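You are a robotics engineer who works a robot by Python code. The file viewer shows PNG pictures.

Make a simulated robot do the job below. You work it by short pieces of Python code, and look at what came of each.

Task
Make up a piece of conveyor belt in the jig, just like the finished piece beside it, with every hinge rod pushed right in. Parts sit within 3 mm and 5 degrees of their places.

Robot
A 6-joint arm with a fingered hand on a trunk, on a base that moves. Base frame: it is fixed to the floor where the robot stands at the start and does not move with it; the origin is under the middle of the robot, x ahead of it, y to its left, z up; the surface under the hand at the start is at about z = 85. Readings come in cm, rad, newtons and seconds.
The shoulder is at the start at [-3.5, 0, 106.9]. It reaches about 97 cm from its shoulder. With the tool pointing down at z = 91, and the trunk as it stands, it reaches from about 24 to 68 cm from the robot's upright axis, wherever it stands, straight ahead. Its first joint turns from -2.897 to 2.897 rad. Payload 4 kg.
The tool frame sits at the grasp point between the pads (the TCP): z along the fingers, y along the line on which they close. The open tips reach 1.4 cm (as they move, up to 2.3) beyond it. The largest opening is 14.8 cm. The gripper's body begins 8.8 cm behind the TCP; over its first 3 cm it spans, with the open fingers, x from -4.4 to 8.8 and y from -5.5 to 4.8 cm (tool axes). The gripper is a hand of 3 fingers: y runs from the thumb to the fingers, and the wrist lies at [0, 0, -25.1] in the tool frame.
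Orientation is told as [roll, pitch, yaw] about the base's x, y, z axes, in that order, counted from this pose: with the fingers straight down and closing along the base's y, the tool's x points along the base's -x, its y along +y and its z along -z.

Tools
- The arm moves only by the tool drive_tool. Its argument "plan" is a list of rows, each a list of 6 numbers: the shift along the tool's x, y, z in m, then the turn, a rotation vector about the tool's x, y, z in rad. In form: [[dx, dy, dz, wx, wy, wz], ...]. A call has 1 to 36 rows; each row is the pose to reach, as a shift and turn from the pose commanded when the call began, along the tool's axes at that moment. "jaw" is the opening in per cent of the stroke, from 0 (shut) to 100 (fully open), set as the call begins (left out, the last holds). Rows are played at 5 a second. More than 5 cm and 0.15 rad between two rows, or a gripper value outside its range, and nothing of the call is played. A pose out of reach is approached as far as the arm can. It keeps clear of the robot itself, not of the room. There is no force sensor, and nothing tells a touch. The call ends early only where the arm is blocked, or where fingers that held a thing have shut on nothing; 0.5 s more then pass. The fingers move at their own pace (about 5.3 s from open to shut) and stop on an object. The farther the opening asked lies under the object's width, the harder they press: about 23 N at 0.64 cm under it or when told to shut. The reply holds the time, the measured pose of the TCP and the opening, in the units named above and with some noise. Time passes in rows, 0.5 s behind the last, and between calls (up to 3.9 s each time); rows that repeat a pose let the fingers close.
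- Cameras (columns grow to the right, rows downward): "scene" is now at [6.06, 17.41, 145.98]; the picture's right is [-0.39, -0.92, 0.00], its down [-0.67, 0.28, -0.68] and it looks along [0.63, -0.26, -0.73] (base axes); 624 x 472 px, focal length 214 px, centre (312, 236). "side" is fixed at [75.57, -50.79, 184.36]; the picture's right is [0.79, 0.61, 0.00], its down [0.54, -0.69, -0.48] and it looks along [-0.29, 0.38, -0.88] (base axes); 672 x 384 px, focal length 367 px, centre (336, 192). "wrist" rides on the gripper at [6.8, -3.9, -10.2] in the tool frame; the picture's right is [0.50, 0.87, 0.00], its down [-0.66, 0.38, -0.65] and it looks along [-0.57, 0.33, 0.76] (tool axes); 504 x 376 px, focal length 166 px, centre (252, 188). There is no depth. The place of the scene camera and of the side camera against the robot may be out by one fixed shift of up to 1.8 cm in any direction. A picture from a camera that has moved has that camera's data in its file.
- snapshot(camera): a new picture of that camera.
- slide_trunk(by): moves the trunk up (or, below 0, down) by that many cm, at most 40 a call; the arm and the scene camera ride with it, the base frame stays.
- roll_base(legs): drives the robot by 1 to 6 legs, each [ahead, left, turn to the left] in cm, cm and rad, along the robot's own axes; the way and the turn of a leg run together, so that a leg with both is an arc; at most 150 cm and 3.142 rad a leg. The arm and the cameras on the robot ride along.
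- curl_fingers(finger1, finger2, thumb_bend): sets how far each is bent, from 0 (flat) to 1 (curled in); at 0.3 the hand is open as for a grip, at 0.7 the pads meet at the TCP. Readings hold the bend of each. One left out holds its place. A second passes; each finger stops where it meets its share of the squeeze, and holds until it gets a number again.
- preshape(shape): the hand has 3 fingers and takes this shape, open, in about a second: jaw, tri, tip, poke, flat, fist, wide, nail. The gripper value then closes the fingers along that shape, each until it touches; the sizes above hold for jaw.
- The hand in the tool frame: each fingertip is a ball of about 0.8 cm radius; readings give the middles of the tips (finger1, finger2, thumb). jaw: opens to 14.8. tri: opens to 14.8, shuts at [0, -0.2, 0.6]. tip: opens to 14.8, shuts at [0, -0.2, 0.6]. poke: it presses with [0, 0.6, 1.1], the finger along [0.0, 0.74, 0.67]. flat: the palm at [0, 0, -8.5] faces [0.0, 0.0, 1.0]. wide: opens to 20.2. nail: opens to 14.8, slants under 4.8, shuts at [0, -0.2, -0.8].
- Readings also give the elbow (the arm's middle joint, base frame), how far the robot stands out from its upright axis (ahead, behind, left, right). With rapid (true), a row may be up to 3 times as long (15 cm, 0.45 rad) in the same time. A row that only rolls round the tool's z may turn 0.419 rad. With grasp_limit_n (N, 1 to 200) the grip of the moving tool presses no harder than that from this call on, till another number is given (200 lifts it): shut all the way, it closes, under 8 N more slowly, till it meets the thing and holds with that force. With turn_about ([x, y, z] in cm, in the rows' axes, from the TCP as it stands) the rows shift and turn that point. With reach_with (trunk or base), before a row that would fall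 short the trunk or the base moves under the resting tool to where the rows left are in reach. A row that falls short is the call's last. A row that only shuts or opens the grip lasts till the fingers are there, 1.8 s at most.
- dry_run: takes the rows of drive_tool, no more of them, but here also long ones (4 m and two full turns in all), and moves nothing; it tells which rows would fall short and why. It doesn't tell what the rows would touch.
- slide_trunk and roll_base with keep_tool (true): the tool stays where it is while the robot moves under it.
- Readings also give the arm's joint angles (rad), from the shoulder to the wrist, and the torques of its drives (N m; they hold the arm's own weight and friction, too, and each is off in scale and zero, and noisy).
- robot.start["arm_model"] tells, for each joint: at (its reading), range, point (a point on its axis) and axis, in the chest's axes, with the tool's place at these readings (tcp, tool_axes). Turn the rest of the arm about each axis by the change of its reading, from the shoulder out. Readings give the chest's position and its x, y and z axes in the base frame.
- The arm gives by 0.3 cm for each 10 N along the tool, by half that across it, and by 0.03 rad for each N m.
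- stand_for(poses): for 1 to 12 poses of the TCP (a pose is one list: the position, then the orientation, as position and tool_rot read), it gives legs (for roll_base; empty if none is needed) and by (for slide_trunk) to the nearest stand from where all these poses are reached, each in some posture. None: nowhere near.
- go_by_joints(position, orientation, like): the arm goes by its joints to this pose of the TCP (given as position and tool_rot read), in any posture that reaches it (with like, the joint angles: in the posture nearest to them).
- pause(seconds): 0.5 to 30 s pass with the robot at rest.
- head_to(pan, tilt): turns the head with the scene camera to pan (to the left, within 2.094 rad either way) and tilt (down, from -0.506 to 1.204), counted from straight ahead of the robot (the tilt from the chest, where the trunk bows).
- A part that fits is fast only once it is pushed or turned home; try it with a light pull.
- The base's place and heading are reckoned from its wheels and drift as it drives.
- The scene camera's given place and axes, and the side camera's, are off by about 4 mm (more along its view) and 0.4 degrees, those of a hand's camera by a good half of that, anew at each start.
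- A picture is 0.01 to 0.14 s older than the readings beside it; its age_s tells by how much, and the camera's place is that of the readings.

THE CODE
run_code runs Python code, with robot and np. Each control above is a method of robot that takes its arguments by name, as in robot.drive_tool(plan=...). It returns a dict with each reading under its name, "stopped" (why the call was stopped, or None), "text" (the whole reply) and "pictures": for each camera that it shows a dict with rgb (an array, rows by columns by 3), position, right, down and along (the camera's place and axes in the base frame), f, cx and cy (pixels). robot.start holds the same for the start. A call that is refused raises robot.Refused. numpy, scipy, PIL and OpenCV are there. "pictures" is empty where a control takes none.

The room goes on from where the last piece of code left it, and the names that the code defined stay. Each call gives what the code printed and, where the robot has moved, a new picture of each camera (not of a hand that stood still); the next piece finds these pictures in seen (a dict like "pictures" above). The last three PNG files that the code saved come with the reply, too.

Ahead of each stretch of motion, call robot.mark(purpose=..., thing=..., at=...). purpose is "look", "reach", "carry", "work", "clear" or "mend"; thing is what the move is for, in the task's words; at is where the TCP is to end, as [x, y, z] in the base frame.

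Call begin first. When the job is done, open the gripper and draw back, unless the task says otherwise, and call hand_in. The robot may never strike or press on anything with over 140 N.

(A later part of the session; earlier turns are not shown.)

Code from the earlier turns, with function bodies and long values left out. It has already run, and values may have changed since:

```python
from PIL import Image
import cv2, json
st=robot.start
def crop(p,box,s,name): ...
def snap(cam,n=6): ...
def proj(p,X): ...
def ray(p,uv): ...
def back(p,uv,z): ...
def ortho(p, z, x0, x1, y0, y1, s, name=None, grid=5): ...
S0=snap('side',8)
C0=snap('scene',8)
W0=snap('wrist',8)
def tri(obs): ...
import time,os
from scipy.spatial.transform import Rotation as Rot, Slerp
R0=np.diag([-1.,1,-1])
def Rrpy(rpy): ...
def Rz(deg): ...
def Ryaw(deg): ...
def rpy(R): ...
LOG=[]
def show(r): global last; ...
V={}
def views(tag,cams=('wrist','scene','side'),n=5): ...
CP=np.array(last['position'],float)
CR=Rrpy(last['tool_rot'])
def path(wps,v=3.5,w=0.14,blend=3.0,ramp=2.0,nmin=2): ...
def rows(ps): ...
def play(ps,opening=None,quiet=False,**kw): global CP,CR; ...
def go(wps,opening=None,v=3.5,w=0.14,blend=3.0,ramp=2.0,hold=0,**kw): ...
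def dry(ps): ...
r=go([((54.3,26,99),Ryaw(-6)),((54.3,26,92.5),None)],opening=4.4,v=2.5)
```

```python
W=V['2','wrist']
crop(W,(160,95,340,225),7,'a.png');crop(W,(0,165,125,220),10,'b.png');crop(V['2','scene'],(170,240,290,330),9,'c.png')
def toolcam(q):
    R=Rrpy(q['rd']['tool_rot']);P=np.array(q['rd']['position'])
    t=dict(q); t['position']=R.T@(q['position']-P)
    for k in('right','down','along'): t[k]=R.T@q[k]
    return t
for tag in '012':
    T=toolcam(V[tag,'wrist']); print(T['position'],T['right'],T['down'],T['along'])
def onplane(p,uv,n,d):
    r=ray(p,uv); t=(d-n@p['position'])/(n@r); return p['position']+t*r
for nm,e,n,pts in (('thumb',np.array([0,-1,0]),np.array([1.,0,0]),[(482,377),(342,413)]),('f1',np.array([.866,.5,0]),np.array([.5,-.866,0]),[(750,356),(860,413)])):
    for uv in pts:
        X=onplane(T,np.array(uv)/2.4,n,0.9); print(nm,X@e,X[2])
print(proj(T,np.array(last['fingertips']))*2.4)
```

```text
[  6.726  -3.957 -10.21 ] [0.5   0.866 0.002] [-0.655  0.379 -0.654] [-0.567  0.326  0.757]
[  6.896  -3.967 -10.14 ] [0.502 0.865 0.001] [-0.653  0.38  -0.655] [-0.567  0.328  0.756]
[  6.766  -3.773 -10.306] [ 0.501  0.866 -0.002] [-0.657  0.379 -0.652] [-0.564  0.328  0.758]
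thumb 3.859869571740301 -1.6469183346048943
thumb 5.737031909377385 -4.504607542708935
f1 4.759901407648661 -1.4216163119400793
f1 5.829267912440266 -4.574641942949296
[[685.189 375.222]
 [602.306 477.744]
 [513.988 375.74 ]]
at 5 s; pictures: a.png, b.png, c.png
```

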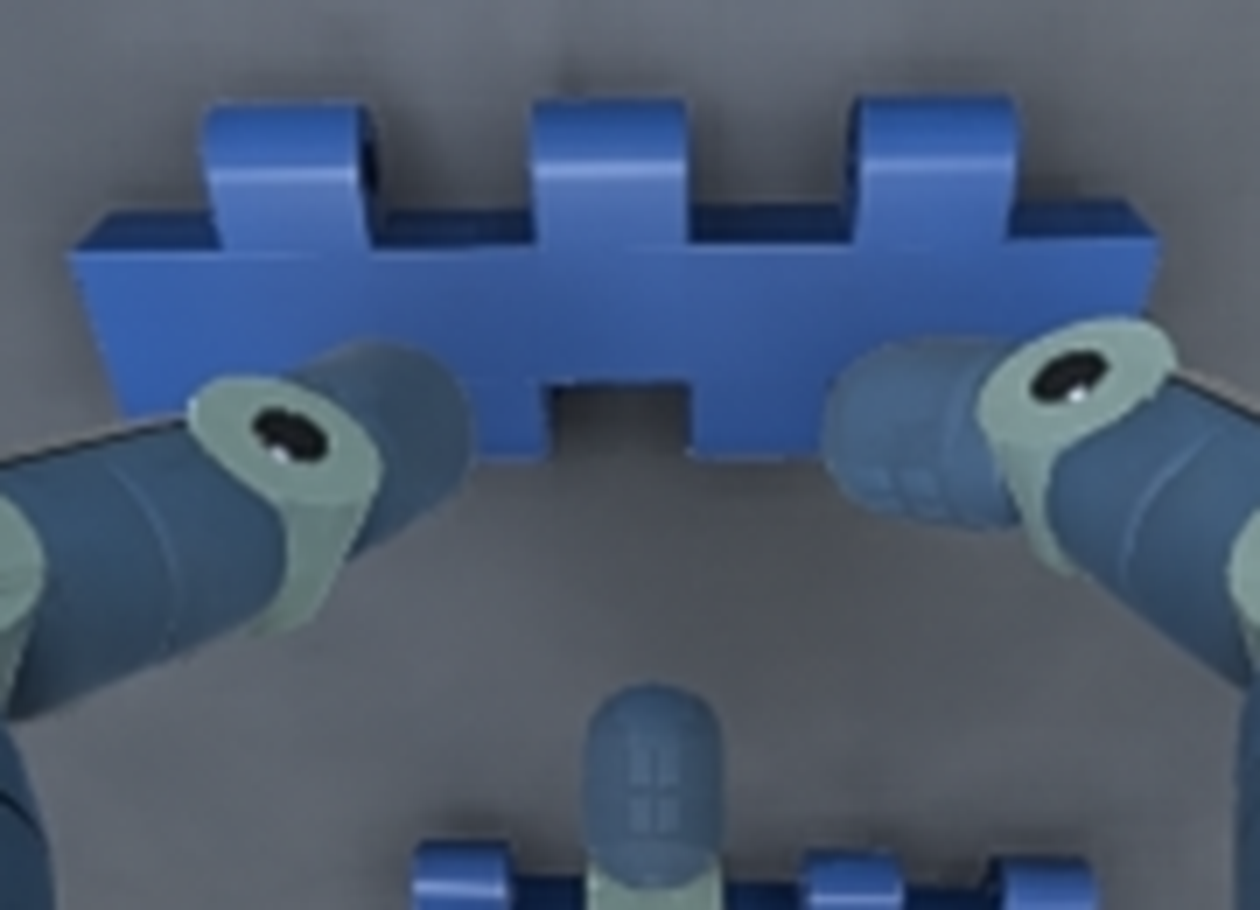

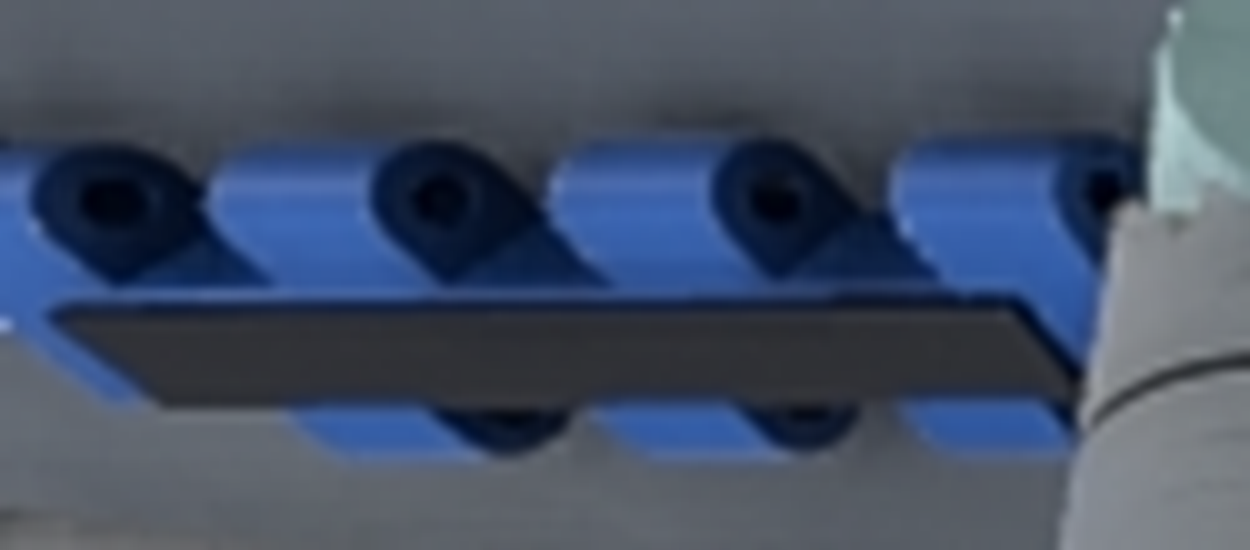

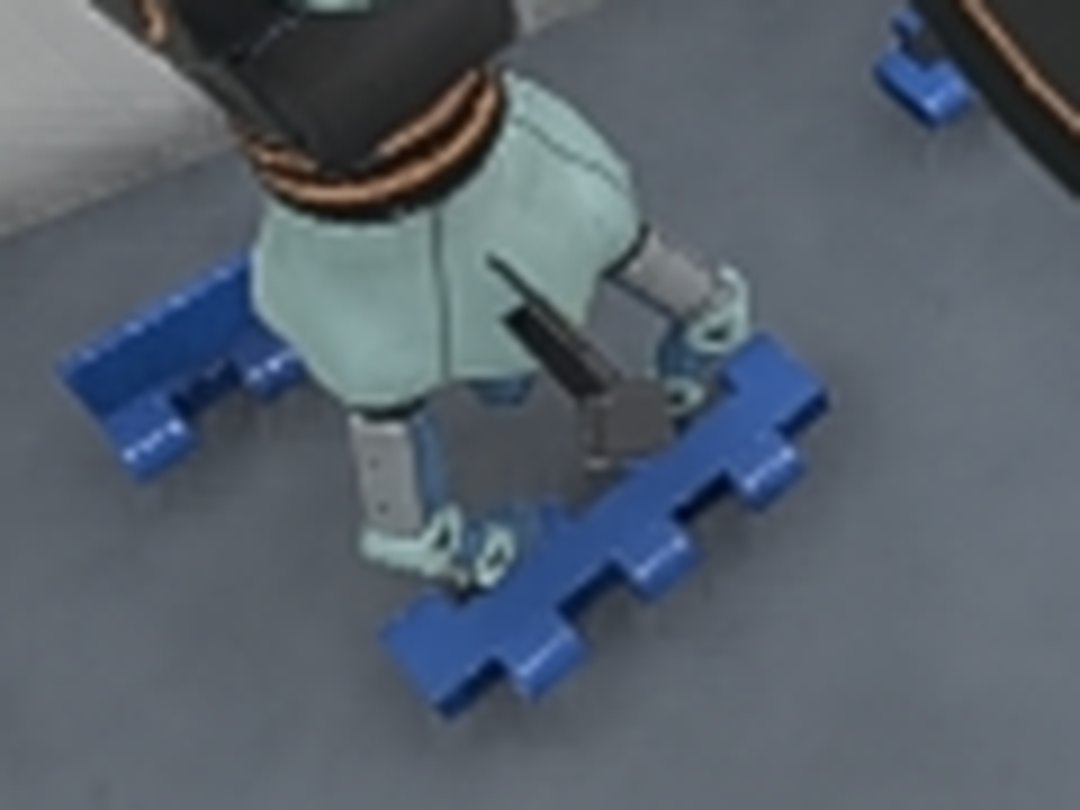

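```python
from scipy.optimize import least_squares
from scipy.ndimage import map_coordinates
def orthoF(p,O,ang,z,u0,u1,v0,v1,s,name=None,grid=1):
    R=Rz(ang); t=dict(p); t['position']=R.T@(p['position']-np.array([O[0],O[1],0]))
    for k in('right','down','along'): t[k]=R.T@p[k]
    return ortho(t,z,u0,u1,v0,v1,s,name,grid)
orthoF(V['1','wrist'],(52.8,-7),8.3,90.4,-11,12,-13,13,42,'a.png',2)
orthoF(V['1','side'],(52.8,-7),8.3,90.4,-11,12,-13,13,42,'b.png',2)
crop(V['1','wrist'],(0,0,220,160),5.5,'c.png')
```

```text
at 5 s; pictures: a.png, b.png, c.png
```

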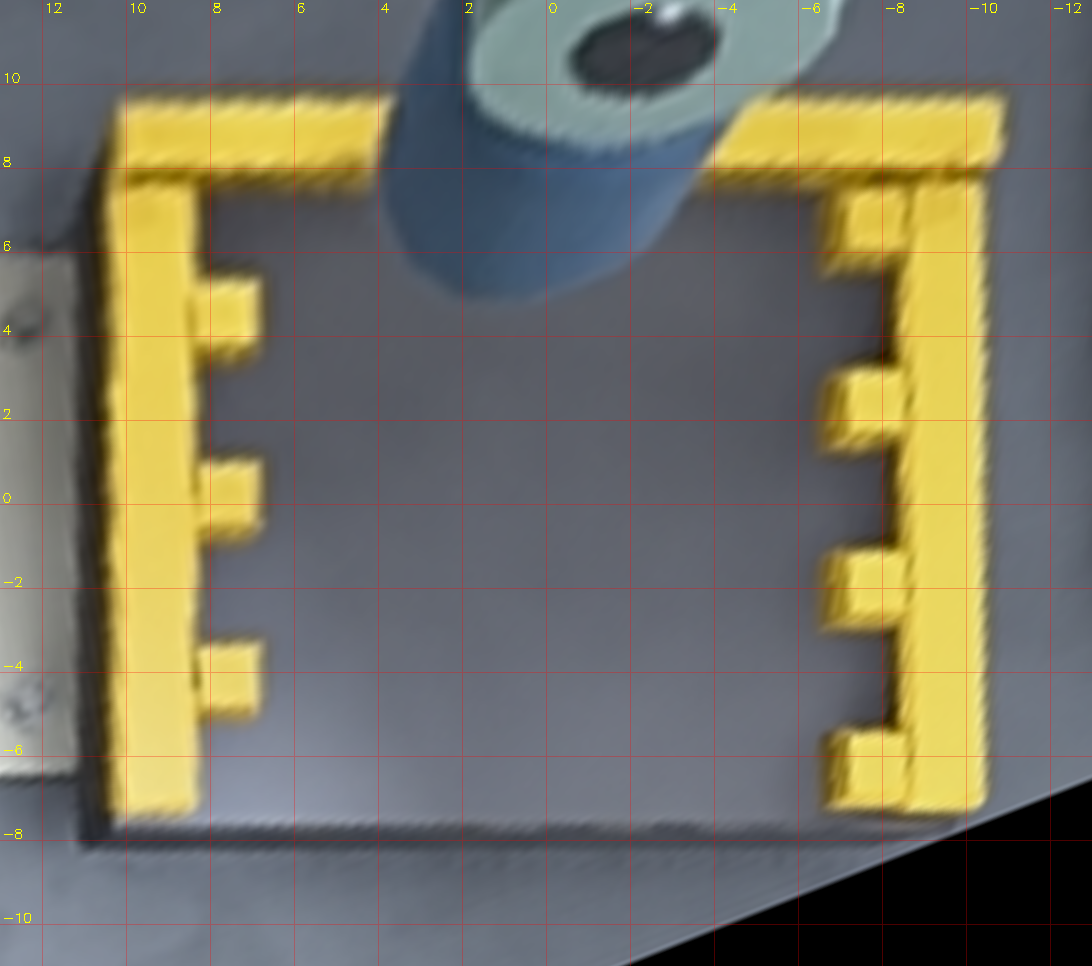

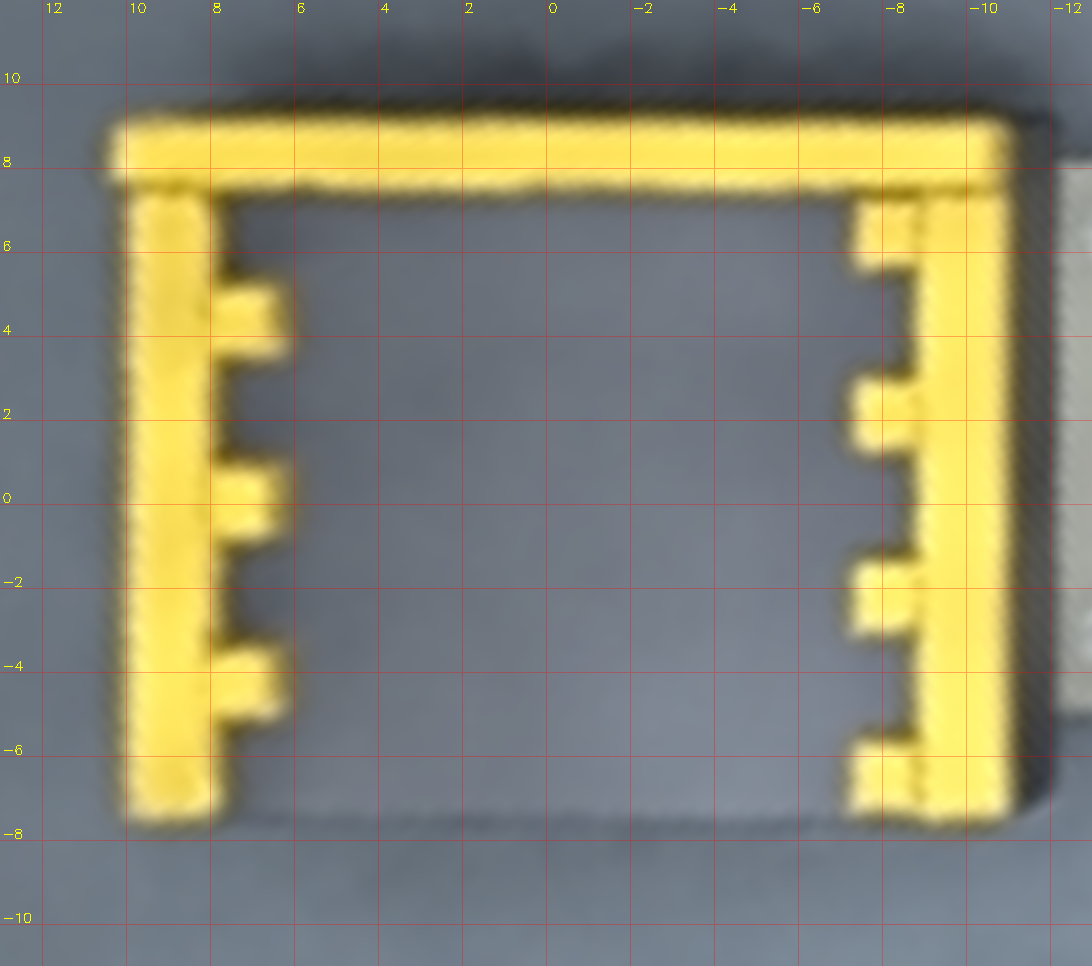

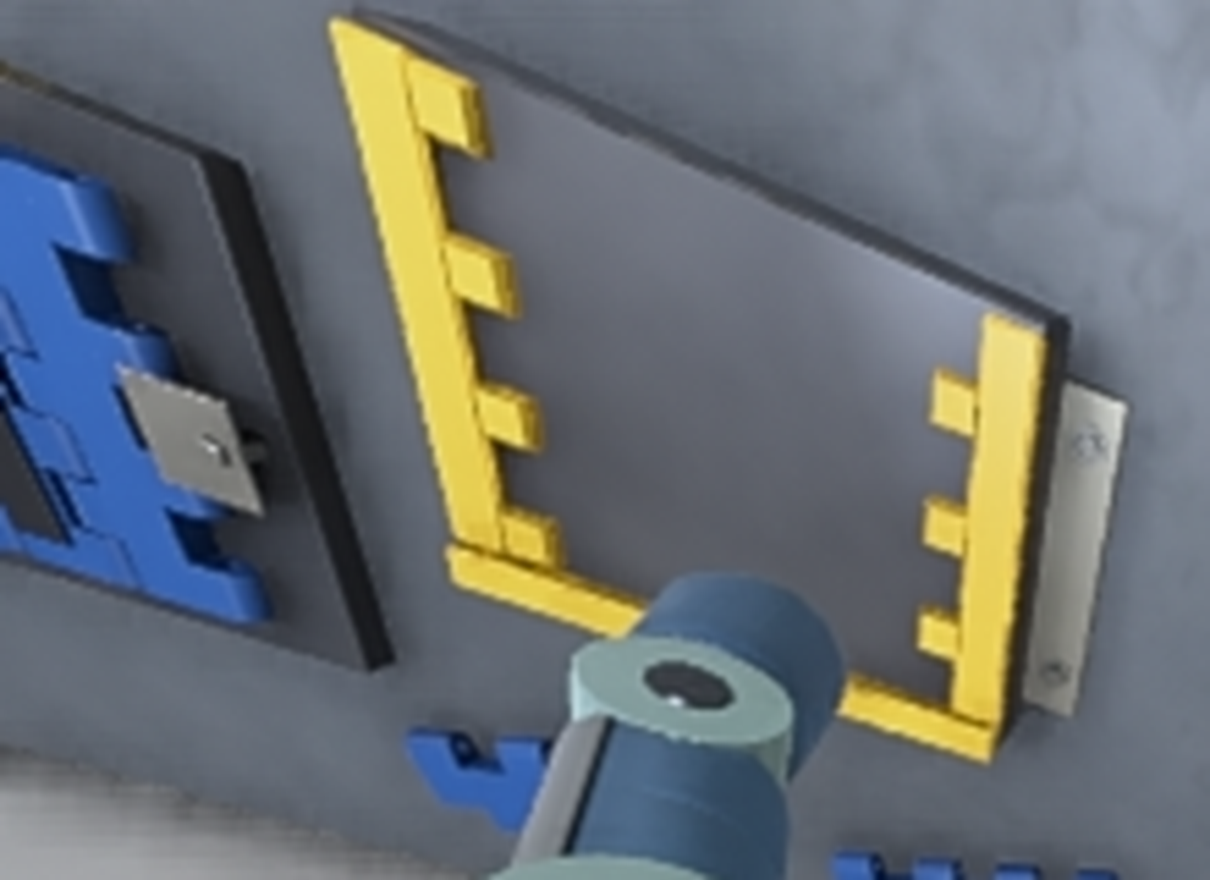

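```python
A=np.array
PR=dict(zt=A([85.]),md=A([14.85,3.8,1.6,1.05,1.98]),rub=A([6.5,.85,.3]),fl=A([7.4,.25,3.0]),
 jig=A([52.8,-7,89.6,8.3]),jd=A([-7.5,7.5,9.1,10.4,8.45,6.9,.7,1.2,1.7,2.143]),
 wrist=np.zeros(6),scene=np.zeros(6),side=np.zeros(6),odo=np.zeros(3),tipr=A([.8]),
 B=A([54.3,26,24.]),Rb=A([71.5,5.5,203.]),Ap=A([74.5,-14,205.]),Fl=A([67.2,34.3,203.]))
SIG=dict(zt=[1],md=[.3,.2,.2,.2,.2],rub=[.5,.3,.3],fl=[.3,.2,1],jig=[2,2,2,3],jd=[.02,.3,.3,.3,.3,.3,.4,.4,.3,.02],wrist=[.15,.15,.25,.004,.004,.004],scene=[1,1,1,.007,.007,.007],side=[1,1,1,.007,.007,.007],odo=[.3,.3,.003],tipr=[.03],
 B=[2,2,5],Rb=[2,2,5],Ap=[2,2,5],Fl=[2,2,5])
TC=A([6.78,-3.915,-10.2]); a_=np.radians(40.85)
TR=np.stack([A([.5,.8660254,0]),A([-.8660254*np.cos(a_),.5*np.cos(a_),-np.sin(a_)]),A([-.8660254*np.sin(a_),.5*np.sin(a_),np.cos(a_)])],1)
def camR(q): return Rot.from_matrix(np.stack([q['right'],q['down'],q['along']],1)).as_matrix()
def rv(v): return cv2.Rodrigues(np.asarray(v,float))[0]
_tcp={}
def tcp(tag,P):
    if tag not in _tcp:
        q=V[tag,'wrist']; R1=Rrpy(q['rd']['tool_rot']); R2=camR(q)@TR.T; R=Rot.from_matrix([R1,R2]).mean().as_matrix()
        _tcp[tag]=((A(q['rd']['position'])+q['position']-R@TC)/2,R)
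    p,R=_tcp[tag]; d=P.get('v'+tag,np.zeros(6)); p=p+d[:3]; R=rv(d[3:])@R
    if tag=='0': o=P['odo']; Q=rv([0,0,o[2]]); p=Q@p+[o[0],o[1],0]; R=Q@R
    return p,R
def cam(key,P):
    tag,c=key; q=V[key]; e=P[c]
    if c=='wrist':
        p,R=tcp(tag,P); p=p+R@TC; R=R@TR
    else:
        if 'R' not in q: q['R']=camR(q)
        p=q['position']; R=q['R']
        if c=='scene':
            d=P.get('s'+tag,np.zeros(6)); p=p+d[:3]; R=rv(d[3:])@R
            if tag=='0': o=P['odo']; Q=rv([0,0,o[2]]); p=Q@p+[o[0],o[1],0]; R=Q@R
    p=p+R@e[:3]; R=R@rv(e[3:])
    return dict(position=p,right=R[:,0],down=R[:,1],along=R[:,2],f=q['f'],cx=q['cx'],cy=q['cy'],rgb=q['rgb'])
def seg(a,b,n,m=.12):
    a=A(a,float);b=A(b,float); t=(m+(1-2*m)*(np.arange(n)+.5)/n)[:,None]
    return np.c_[a+(b-a)*t,np.tile((b-a)/np.linalg.norm(b-a),(n,1))]
def boxe(u0,u1,v0,v1,w0,w1,nu,nv,nw=0,bottom=True):
    E=[]
    for w in ((w0,w1) if bottom else (w1,)):
        if nu: E+=[seg((u0,v,w),(u1,v,w),nu,.04) for v in(v0,v1)]
        if nv: E+=[seg((u,v0,w),(u,v1,w),nv,.06) for u in(u0,u1)]
    if nw: E+=[seg((u,v,w0),(u,v,w1),nw) for u in(u0,u1) for v in(v0,v1)]
    return E
def sdbox(X,u0,u1,v0,v1,w0,w1):
    return np.max(np.abs(X-A([u0+u1,v0+v1,w0+w1])/2)-np.abs(A([u1-u0,v1-v0,w1-w0]))/2,-1)
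def tang(c,C,r):
    d=A(C)-A(c); D=np.hypot(*d); a=np.arctan2(d[1],d[0]); b=np.arccos(min(r/D,1))
    return [A(c)+r*A([np.cos(a+s*b),np.sin(a+s*b)]) for s in(1,-1)]
def mod_edges(P,C,kind):
    L,p,T,b,kw=P['md']; s=(L-kw)/6; r=T/2; E=[]
    for k in range(-3,4):
        sg=1 if k%2 else -1; u0,u1=k*s-kw/2,k*s+kw/2; vc=sg*p/2
        for w in(0,T):
            E.append(seg((u0,-sg*b,w),(u1,-sg*b,w),4))
            for u in(u0,u1): E.append(seg((u,sg*b,w),(u,vc,w),2,.1))
        an=np.radians([-60,-30,0,25,50,75])
        for u in(u0,u1): E.append(np.c_[np.full(6,u),vc+sg*r*np.cos(an),r+r*np.sin(an),np.zeros(6),-sg*np.sin(an),np.cos(an)])
        for t in tang((vc,r),C[1:],r): E.append(seg((u0,*t),(u1,*t),4))
    for u in(-L/2,L/2):
        for w in(0,T): E.append(seg((u,-b,w),(u,b,w),5,.05))
        E.append(seg((u,-b,0),(u,-b,T),3))
    if kind=='rub': a,c,h=P['rub']; E+=boxe(-a,a,-c,c,T,T+h,14,2,0,False)
    if kind=='fl': a,c,h=P['fl']; E+=boxe(-a,a,-c,c,T,T+h,14,0,4,False)
    return np.vstack(E)
def mod_sd(P,X,kind):
    L,p,T,b,kw=P['md']; s=(L-kw)/6; r=T/2
    d=sdbox(X,-L/2,L/2,-b,b,0,T)
    k=np.clip(np.round(X[...,0]/s),-3,3); sg=np.where(k%2,1,-1); vv=X[...,1]*sg
    d=np.minimum(d,np.maximum(np.abs(X[...,0]-k*s)-kw/2,np.hypot(vv-np.clip(vv,0,p/2),X[...,2]-r)-r))
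    if kind in('rub','fl'): a,c,h=P[kind]; d=np.minimum(d,sdbox(X,-a,a,-c,c,r,T+h))
    return d
def jig_edges(P,C,kind):
    u0,u1,u2,wo,wi,ti,h,hb,tw,s=P['jd']; E=[seg((u0,-wi,0),(u0,wi,0),16)]
    for sg in(1,-1):
        E+=[seg((u0,sg*wo,w),(u1,sg*wo,w),16,.03) for w in(0,h)]+[seg((u0,sg*wi,w),(u0,sg*wo,w),3) for w in(0,h)]
    E+=boxe(u1,u2,-wo,wo,0,hb,3,22)
    for k in range(-3,4):
        sg=-1 if k%2 else 1; a,b=k*s-tw/2,k*s+tw/2
        for w in(0,h):
            E+=[seg((a,sg*ti,w),(b,sg*ti,w),3),seg((a,-sg*wi,w),(b,-sg*wi,w),3),seg((a,sg*ti,w),(a,sg*wi,w),3),seg((b,sg*ti,w),(b,sg*wi,w),3)]
    return np.vstack(E)
def jig_sd(P,X,kind):
    u0,u1,u2,wo,wi,ti,h,hb,tw,s=P['jd']
    d=np.minimum(sdbox(X,u0,u2,-wo,wo,-5,0),sdbox(X,u1,u2,-wo,wo,-1,hb))
    for sg in(1,-1): d=np.minimum(d,sdbox(X,u0,u2,sg*wi,sg*wo,-1,h))
    for k in range(-3,4):
        sg=-1 if k%2 else 1; d=np.minimum(d,sdbox(X,k*s-tw/2,k*s+tw/2,sg*ti,sg*wo,-1,h))
    return d
def tip_edges(P,C,tag):
    E=[]; r=P['tipr'][0]
    for c,dj in zip(A(V[tag,'wrist']['rd']['fingertips']),fjoints(tag)):
        d=c-C; D=np.linalg.norm(d); d=d/D; e=c-dj[1]; e=e-d*(d@e); e/=np.linalg.norm(e); g=np.cross(d,e)
        an=np.radians(np.linspace(-80,80,15))[:,None]; rr=r*np.sqrt(1-(r/D)**2)
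        E.append(np.c_[c-d*r*r/D+rr*(np.cos(an)*e+np.sin(an)*g),-np.sin(an)*e+np.cos(an)*g])
    return np.vstack(E)
def fj(tips):
    out=[]
    for i,(c,e) in enumerate(zip(A(tips),A([[.866,.5,0],[-.866,.5,0],[0,-1,0]]))):
        r=c@e; z=A([0,0,1.])
        out.append([c,e*np.interp(r,[.8,3.03,8.2],[1.9,3.86,8.3] if i==2 else [2.8,4.76,8.6])+z*(c[2]-(2.25 if i==2 else 2.05)),e*np.interp(r,[.8,3.03,8.2],[4.6,5.8,7.7])-4.6*z,e*4-9.7*z])
    return out
def fjoints(tag): return fj(V[tag,'wrist']['rd']['fingertips'])
def sdcap(X,a,b,r):
    t=np.clip((X-a)@(b-a)/((b-a)@(b-a)),0,1); return np.linalg.norm(X-a-t[...,None]*(b-a),axis=-1)-r
def hand_sd(P,X,tag,wristcam=True):
    d=sdcap(X,A([0,0,-12.]),A([0,0,-25.]),4.6)
    for J in fjoints(tag):
        for i,r in enumerate((1.0,1.2,1.25)): d=np.minimum(d,sdcap(X,J[i],J[i+1],r))
        d=np.minimum(d,np.linalg.norm(X-J[1],axis=-1)-1.4); d=np.minimum(d,np.linalg.norm(X-J[2],axis=-1)-1.55)
    if not wristcam: d=np.minimum(d,sdcap(X,TC,A([3,-2,-14.]),2.2))
    return d
def jigF(P): return P['jig'][:3],rv([0,0,np.radians(P['jig'][3])])
KIND=dict(B='pl',Rb='rub',Ap='pl',Fl='fl',jig='jig'); HOW=dict(B='table',Rb='table',Ap='table',Fl='table')
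EDG=dict(pl=mod_edges,rub=mod_edges,fl=mod_edges,jig=jig_edges); SD=dict(pl=mod_sd,rub=mod_sd,fl=mod_sd,jig=jig_sd)
def frame(o,tag,P):
    if o=='jig': return jigF(P)
    if o=='tips': return tcp(tag,P)
    x=P[o]; h=HOW[o]
    if h=='table': return A([x[0],x[1],P['zt'][0]]),rv([0,0,np.radians(x[2]-90)])
    if h=='injig': p,R=jigF(P); return p+R@A([x[0],x[1],0]),R@rv([0,0,np.radians(x[2])])
    if h=='jig6': p,R=jigF(P); return p+R@x[:3],R@rv(np.radians(x[3:6]))
    if h[0]=='hand': p,R=tcp(tag,P); R=R@h[1]; return p+R@x[:3],R@rv(np.radians(x[3:6]))
def oedges(o,key,P,c=None):
    c=c or cam(key,P); p,R=frame(o,key[0],P); C=R.T@(c['position']-p)
    E=tip_edges(P,C,key[0]) if o=='tips' else EDG[KIND[o]](P,C,KIND[o])
    return E[:,:3]@R.T+p,E[:,3:]@R.T
OBS={}
def visible(o,key,P,X,c):
    uv=proj(c,X); H,Wd=c['rgb'].shape[:2]
    ok=((X-c['position'])@c['along']>1)&(uv[:,0]>4)&(uv[:,0]<Wd-4)&(uv[:,1]>4)&(uv[:,1]<H-4)
    d=c['position']-X; D=np.linalg.norm(d,axis=1,keepdims=True); d=d/D
    Y=X[:,None]+d[:,None]*np.r_[np.linspace(.06,1,10),np.linspace(1.15,6,22)][None,:,None]
    for o2 in OBS[key]:
        if o2=='tips': continue
        p,R=frame(o2,key[0],P); ok&=SD[KIND[o2]](P,(Y-p)@R,KIND[o2]).min(1)>-.008
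    if o!='tips':
        Y=X[:,None]+(d*np.minimum(D,60))[:,None]*np.linspace(0,.98,90)[None,:,None]; p,R=tcp(key[0],P)
        ok&=hand_sd(P,(Y-p)@R,key[0],key[1]=='wrist').min(1)>0
    return ok
def measure(key,P,rng):
    q=V[key]; c=cam(key,P)
    if 'ycc' not in q: q['ycc']=cv2.cvtColor(q['f64'].astype(np.float32),cv2.COLOR_RGB2YCrCb)*A([1,.9,.9])
    G=[]
    for o in OBS[key]:
        X,Tn=oedges(o,key,P,c); i=np.where(visible(o,key,P,X,c))[0]
        if len(i)==0: continue
        uv=proj(c,X[i]); t=proj(c,X[i]+.01*Tn[i])-uv; t/=np.linalg.norm(t,axis=1,keepdims=True)+1e-12; G.append((o,i,uv,t))
    if not G: return []
    AU=np.vstack([g[2] for g in G]); AT=np.vstack([g[3] for g in G]); out=[]
    for o,i,uv,t in G:
        n=np.c_[-t[:,1],t[:,0]]; s=np.arange(-rng-.5,rng+.55,.1)
        pts=uv[:,None,None]+n[:,None,None]*s[None,:,None,None]+t[:,None,None]*A([-1,0,1.])[None,None,:,None]-.5
        pf=np.stack([cv2.remap(q['ycc'][...,k].astype(np.float32),pts[...,0].reshape(len(i),-1).astype(np.float32),pts[...,1].reshape(len(i),-1).astype(np.float32),cv2.INTER_CUBIC).reshape(pts.shape[:3]).mean(2) for k in range(3)],-1)
        g=np.linalg.norm(pf[:,10:]-pf[:,:-10],axis=-1); sm=s[5:-5]; j=g.argmax(1); gm=g.max(1)
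        dd=AU[None]-uv[:,None]; dn=np.abs((dd*n[:,None]).sum(-1)); dt=np.abs((dd*t[:,None]).sum(-1))
        amb=((dn>.45)&(dn<2.2)&(dt<3.5)&(np.abs(t@AT.T)>.9)).any(1)
        w=np.clip((gm-3)/12,0,1)*(j>0)*(j<len(sm)-1)*np.where(amb&(o!='tips'),.25,1)*(1 if key[1]=='wrist' else .6)
        k=w>0
        if k.any(): out.append((o,i[k],(uv+n*sm[j][:,None])[k],n[k],w[k]))
    return out
P0={k:v.copy() for k,v in PR.items()}
def addp(k,v,s): PR[k]=A(v,float); P0[k]=A(v,float); SIG[k]=s
def addview(tag):
    if 'v'+tag not in PR: addp('v'+tag,np.zeros(6),[.035]*3+[.0008]*3); addp('s'+tag,np.zeros(6),[.05]*3+[.0015]*3)
def fit(keys,free,rngs=(3,2,1.5,1.2),verbose=True):
    idx=np.cumsum([0]+[len(PR[k]) for k in free]); sg=np.concatenate([A(SIG[k],float) for k in free]); x0=np.concatenate([P0[k] for k in free])
    def res(key,M,P):
        c=cam(key,P); return np.concatenate([((proj(c,oedges(o,key,P,c)[0][i])-m)*n).sum(1) for o,i,m,n,w in M])
    for rng in rngs:
        Js=[];rs=[];ws=[];info=[]
        for key in keys:
            M=measure(key,PR,rng)
            if not M: continue
            r=res(key,M,PR); J=np.zeros((len(r),idx[-1]))
            for a,k in enumerate(free):
                if k in('wrist','scene','side') and k!=key[1]: continue
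                if k in HOW and k not in OBS[key]: continue
                if k[0] in 'vs' and (k[1:],'wrist') in V and k[1:]!=key[0]: continue
                for b in range(len(PR[k])):
                    Q=dict(PR); Q[k]=PR[k].copy(); Q[k][b]+=1e-5; J[:,idx[a]+b]=(res(key,M,Q)-r)/1e-5
            w=np.concatenate([m[4] for m in M]); Js.append(J);rs.append(r);ws.append(w); info.append((key,len(r),round(float(np.sqrt((w*w*r*r).sum()/(w*w).sum())),2)))
        J=np.vstack(Js);r=np.concatenate(rs);w=np.concatenate(ws); x=np.concatenate([PR[k] for k in free]); dx=np.zeros_like(x)
        for it in range(8):
            e=r+J@dx; ww=w*w/(1+(e/(.25*rng))**2)/.6**2
            Hs=J.T@(J*ww[:,None])+np.diag(1/sg**2); dx=-np.linalg.solve(Hs,J.T@(ww*r)+(x-x0)/sg**2)
        for a,k in enumerate(free): PR[k]=PR[k]+dx[idx[a]:idx[a+1]]
    sd=np.sqrt(np.diag(np.linalg.inv(Hs)))
    if verbose:
        print(info)
        for a,k in enumerate(free):
            if verbose==2 or not(k[0] in 'vs' and (k[1:],'wrist') in V): print(k,PR[k],'+-',sd[idx[a]:idx[a+1]])
def overlay(key,box,s,name,objs=None):
    c=cam(key,PR); im=A(Image.fromarray(c['rgb']).crop(box).resize((int((box[2]-box[0])*s),int((box[3]-box[1])*s)),Image.BICUBIC))
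    for o in objs or OBS[key]:
        X,Tn=oedges(o,key,PR,c); k=visible(o,key,PR,X,c)
        for a in (proj(c,X[k])-box[:2])*s: cv2.circle(im,(int(a[0]),int(a[1])),2,(255,40,40),-1)
    Image.fromarray(im).save(name)
for t in '012': addview(t)
al=['B','Rb','Ap','Fl','jig']
OBS['0','wrist']=al+['tips'];OBS['1','wrist']=al+['tips'];OBS['2','wrist']=['B','Rb','Fl','tips'];OBS['0','scene']=al;OBS['1','scene']=al;OBS['1','side']=al;OBS['2','scene']=['B']
t0=time.time()
fit([('2','wrist')],['B','Rb','Fl'],(6,4,3,2))
overlay(('2','wrist'),(0,90,340,260),3.8,'a.png');overlay(('1','wrist'),(40,0,400,250),3.5,'b.png');overlay(('1','side'),(310,100,510,310),5,'c.png');print(time.time()-t0)
```

```text
[(('2', 'wrist'), 360, 0.77)]
B [54.159 25.48  24.897] +- [0.011 0.015 0.125]
Rb [ 72.554   5.327 204.347] +- [0.023 0.019 0.261]
Fl [ 67.683  34.868 201.978] +- [0.031 0.03  0.382]
2.0445687770843506
at 5 s; pictures: a.png, b.png, c.png
```

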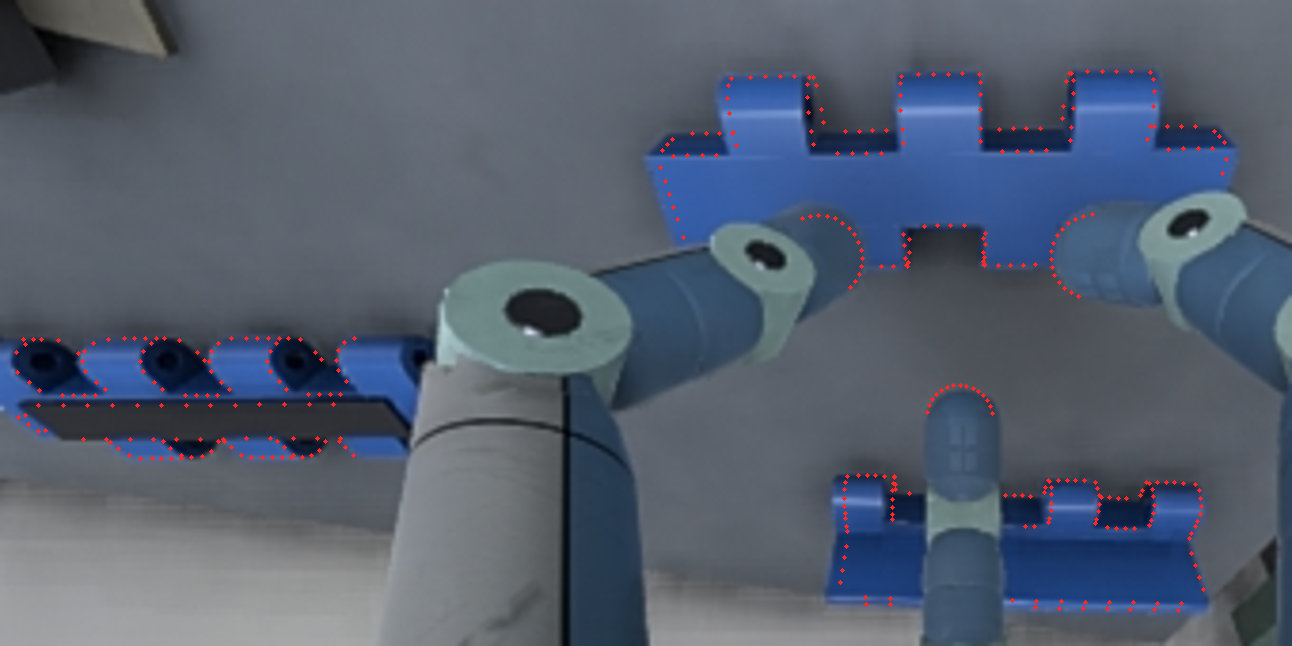

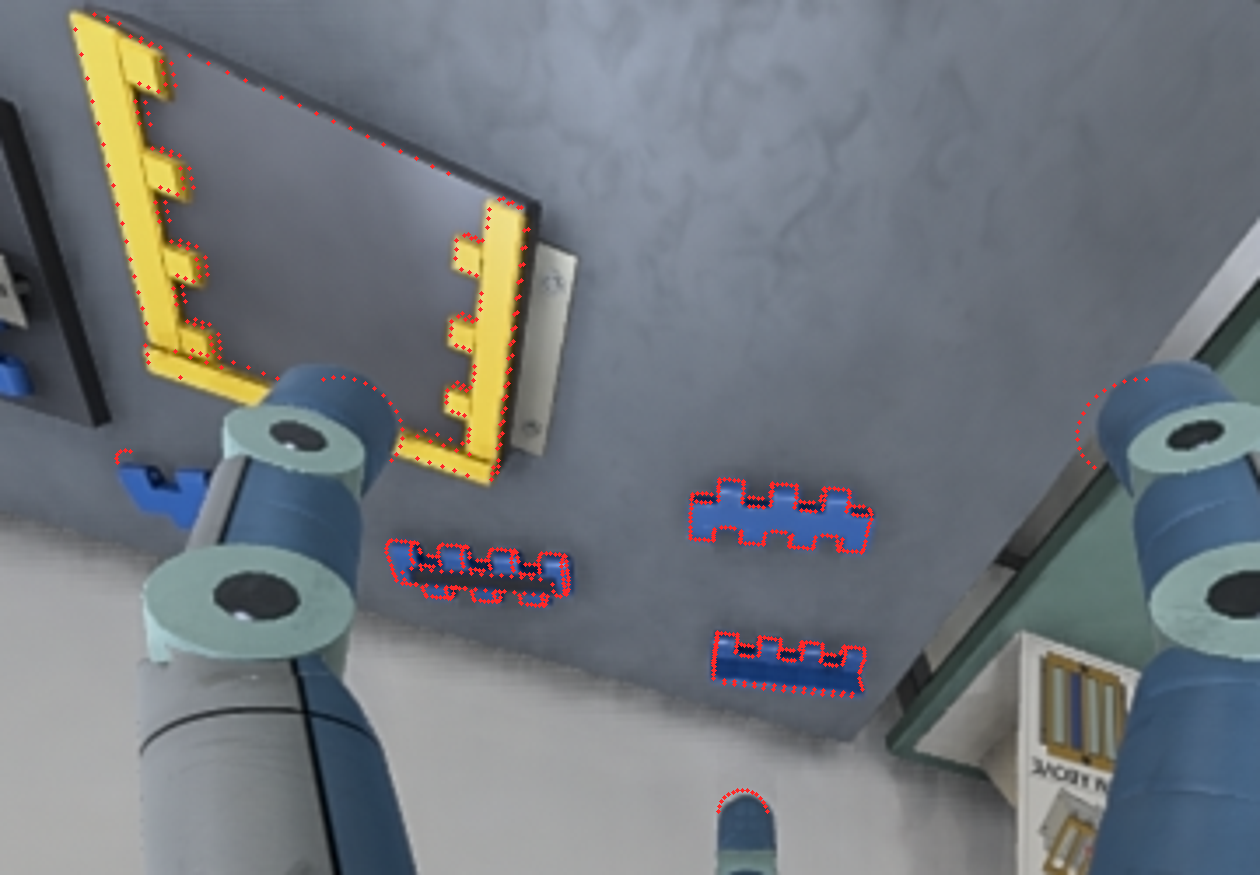

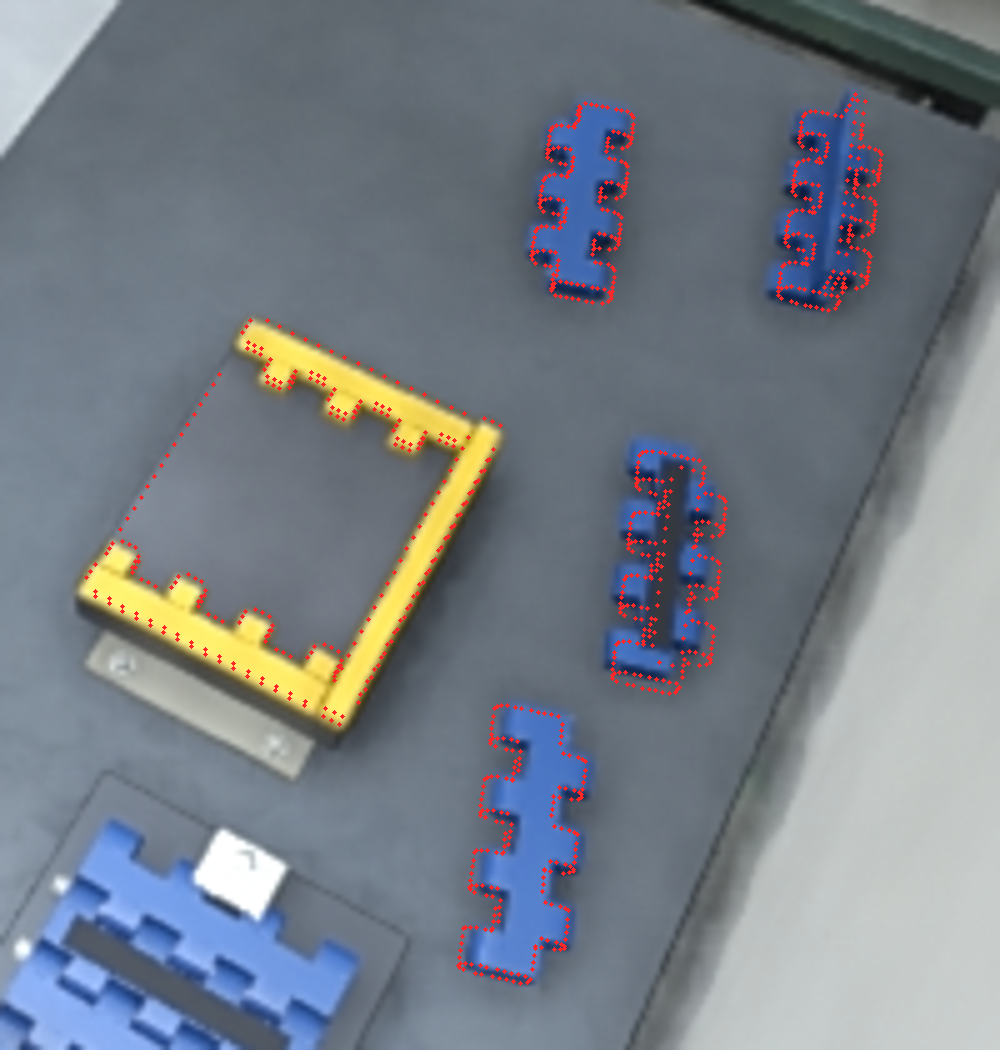

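```python
sav=dict(OBS)
for t in '012': OBS[t,'wrist']=['tips']
fit([('1','wrist'),('2','wrist')],['wrist','tipr'],(7,5,3,2,1.5))
OBS.update(sav)
PR['Ap']=A([74.8,-14,205.]);PR['Rb']=A([71.7,5.5,204.]);PR['Fl']=A([67.1,34.5,202.])
fit([('2','wrist')],['B','Rb','Fl','zt'],(6,4,3,2))
keys=list(OBS)
fit(keys,['B','Rb','Fl','Ap','jig','zt','scene','side','odo'],(3,2,2))
allfree=['B','Rb','Fl','Ap','jig','zt','scene','side','odo','wrist','tipr','md','rub','fl','jd','v0','v1','v2','s0','s1','s2']
fit(keys,allfree,(2,2,1.5,1.5,1.2,1.2),2)
overlay(('2','wrist'),(0,90,340,260),3.8,'a.png');overlay(('1','wrist'),(40,0,400,250),3.5,'b.png');overlay(('1','side'),(310,100,510,310),5,'c.png')
```

```text
[(('1', 'wrist'), 43, 0.47), (('2', 'wrist'), 43, 0.72)]
wrist [-0.057 -0.03   0.527  0.002 -0.003 -0.   ] +- [0.051 0.039 0.035 0.002 0.003 0.002]
tipr [0.841] +- [0.014]
[(('2', 'wrist'), 381, 0.6)]
B [54.306 25.388 24.784] +- [0.012 0.01  0.113]
Rb [ 72.053   5.915 204.932] +- [0.047 0.037 0.301]
Fl [ 67.459  34.302 201.805] +- [0.036 0.026 0.323]
zt [85.119] +- [0.026]
[(('0', 'wrist'), 713, 0.62), (('1', 'wrist'), 757, 0.57), (('2', 'wrist'), 375, 0.6), (('0', 'scene'), 699, 0.61), (('1', 'scene'), 852, 0.52), (('1', 'side'), 1041, 0.44), (('2', 'scene'), 130, 0.38)]
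B [54.325 25.393 24.792] +- [0.011 0.009 0.1  ]
Rb [ 72.251   5.734 204.67 ] +- [0.026 0.019 0.204]
Fl [ 67.545  34.347 201.742] +- [0.027 0.019 0.255]
Ap [ 75.349 -13.593 204.399] +- [0.055 0.048 0.406]
jig [53.248 -7.115 89.286  8.29 ] +- [0.028 0.026 0.044 0.104]
zt [85.04] +- [0.018]
scene [-0.313 -0.819  1.246 -0.009  0.003 -0.006] +- [0.193 0.185 0.071 0.002 0.002 0.001]
side [ 0.397 -0.3   -0.022 -0.005  0.    -0.003] +- [0.341 0.361 0.254 0.003 0.003 0.002]
odo [0.023 0.012 0.001] +- [0.025 0.058 0.001]
[(('0', 'wrist'), 718, 0.26), (('1', 'wrist'), 776, 0.26), (('2', 'wrist'), 394, 0.34), (('0', 'scene'), 717, 0.32), (('1', 'scene'), 898, 0.29), (('1', 'side'), 1004, 0.28), (('2', 'scene'), 150, 0.24)]
B [54.341 25.385 24.737] +- [0.041 0.038 0.122]
Rb [ 72.303   5.593 204.636] +- [0.074 0.057 0.207]
Fl [ 67.591  34.358 201.54 ] +- [0.067 0.057 0.223]
Ap [ 75.532 -13.826 204.508] +- [0.103 0.093 0.428]
jig [53.109 -7.332 89.26   8.325] +- [0.064 0.068 0.122 0.134]
zt [85.044] +- [0.073]
scene [-0.058 -0.567  0.994 -0.005  0.001 -0.005] +- [0.218 0.215 0.114 0.003 0.003 0.002]
side [ 0.274  0.238 -0.474 -0.003  0.    -0.005] +- [0.388 0.42  0.326 0.004 0.004 0.002]
odo [-0.032  0.079  0.   ] +- [0.07  0.093 0.001]
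wrist [-0.049 -0.035  0.528  0.002 -0.004  0.001] +- [0.018 0.026 0.029 0.001 0.001 0.001]
tipr [0.847] +- [0.014]
md [15.087  3.893  1.455  1.035  2.053] +- [0.037 0.04  0.025 0.013 0.014]
rub [6.432 0.991 0.216] +- [0.078 0.026 0.034]
fl [7.553 0.011 2.775] +- [0.029 0.032 0.033]
jd [-7.507  7.777  9.383 10.336  8.563  7.052  0.568  1.079  2.047  2.16 ] +- [0.019 0.072 0.062 0.045 0.039 0.032 0.092 0.107 0.087 0.011]
v0 [ 0.     0.004 -0.001  0.     0.    -0.   ] +- [0.034 0.034 0.031 0.001 0.001 0.001]
v1 [ 0.006  0.005 -0.01   0.     0.     0.   ] +- [0.031 0.031 0.03  0.001 0.001 0.001]
v2 [-0.009 -0.008  0.011 -0.    -0.    -0.   ] +- [0.031 0.031 0.033 0.001 0.001 0.001]
s0 [-0.002 -0.006 -0.005 -0.     0.001 -0.   ] +- [0.048 0.048 0.048 0.001 0.001 0.001]
s1 [0.    0.004 0.002 0.    0.    0.   ] +- [0.047 0.047 0.048 0.001 0.001 0.001]
s2 [ 0.004  0.001  0.002  0.    -0.    -0.   ] +- [0.048 0.047 0.049 0.001 0.001 0.001]
at 5 s; pictures: a.png, b.png, c.png
```

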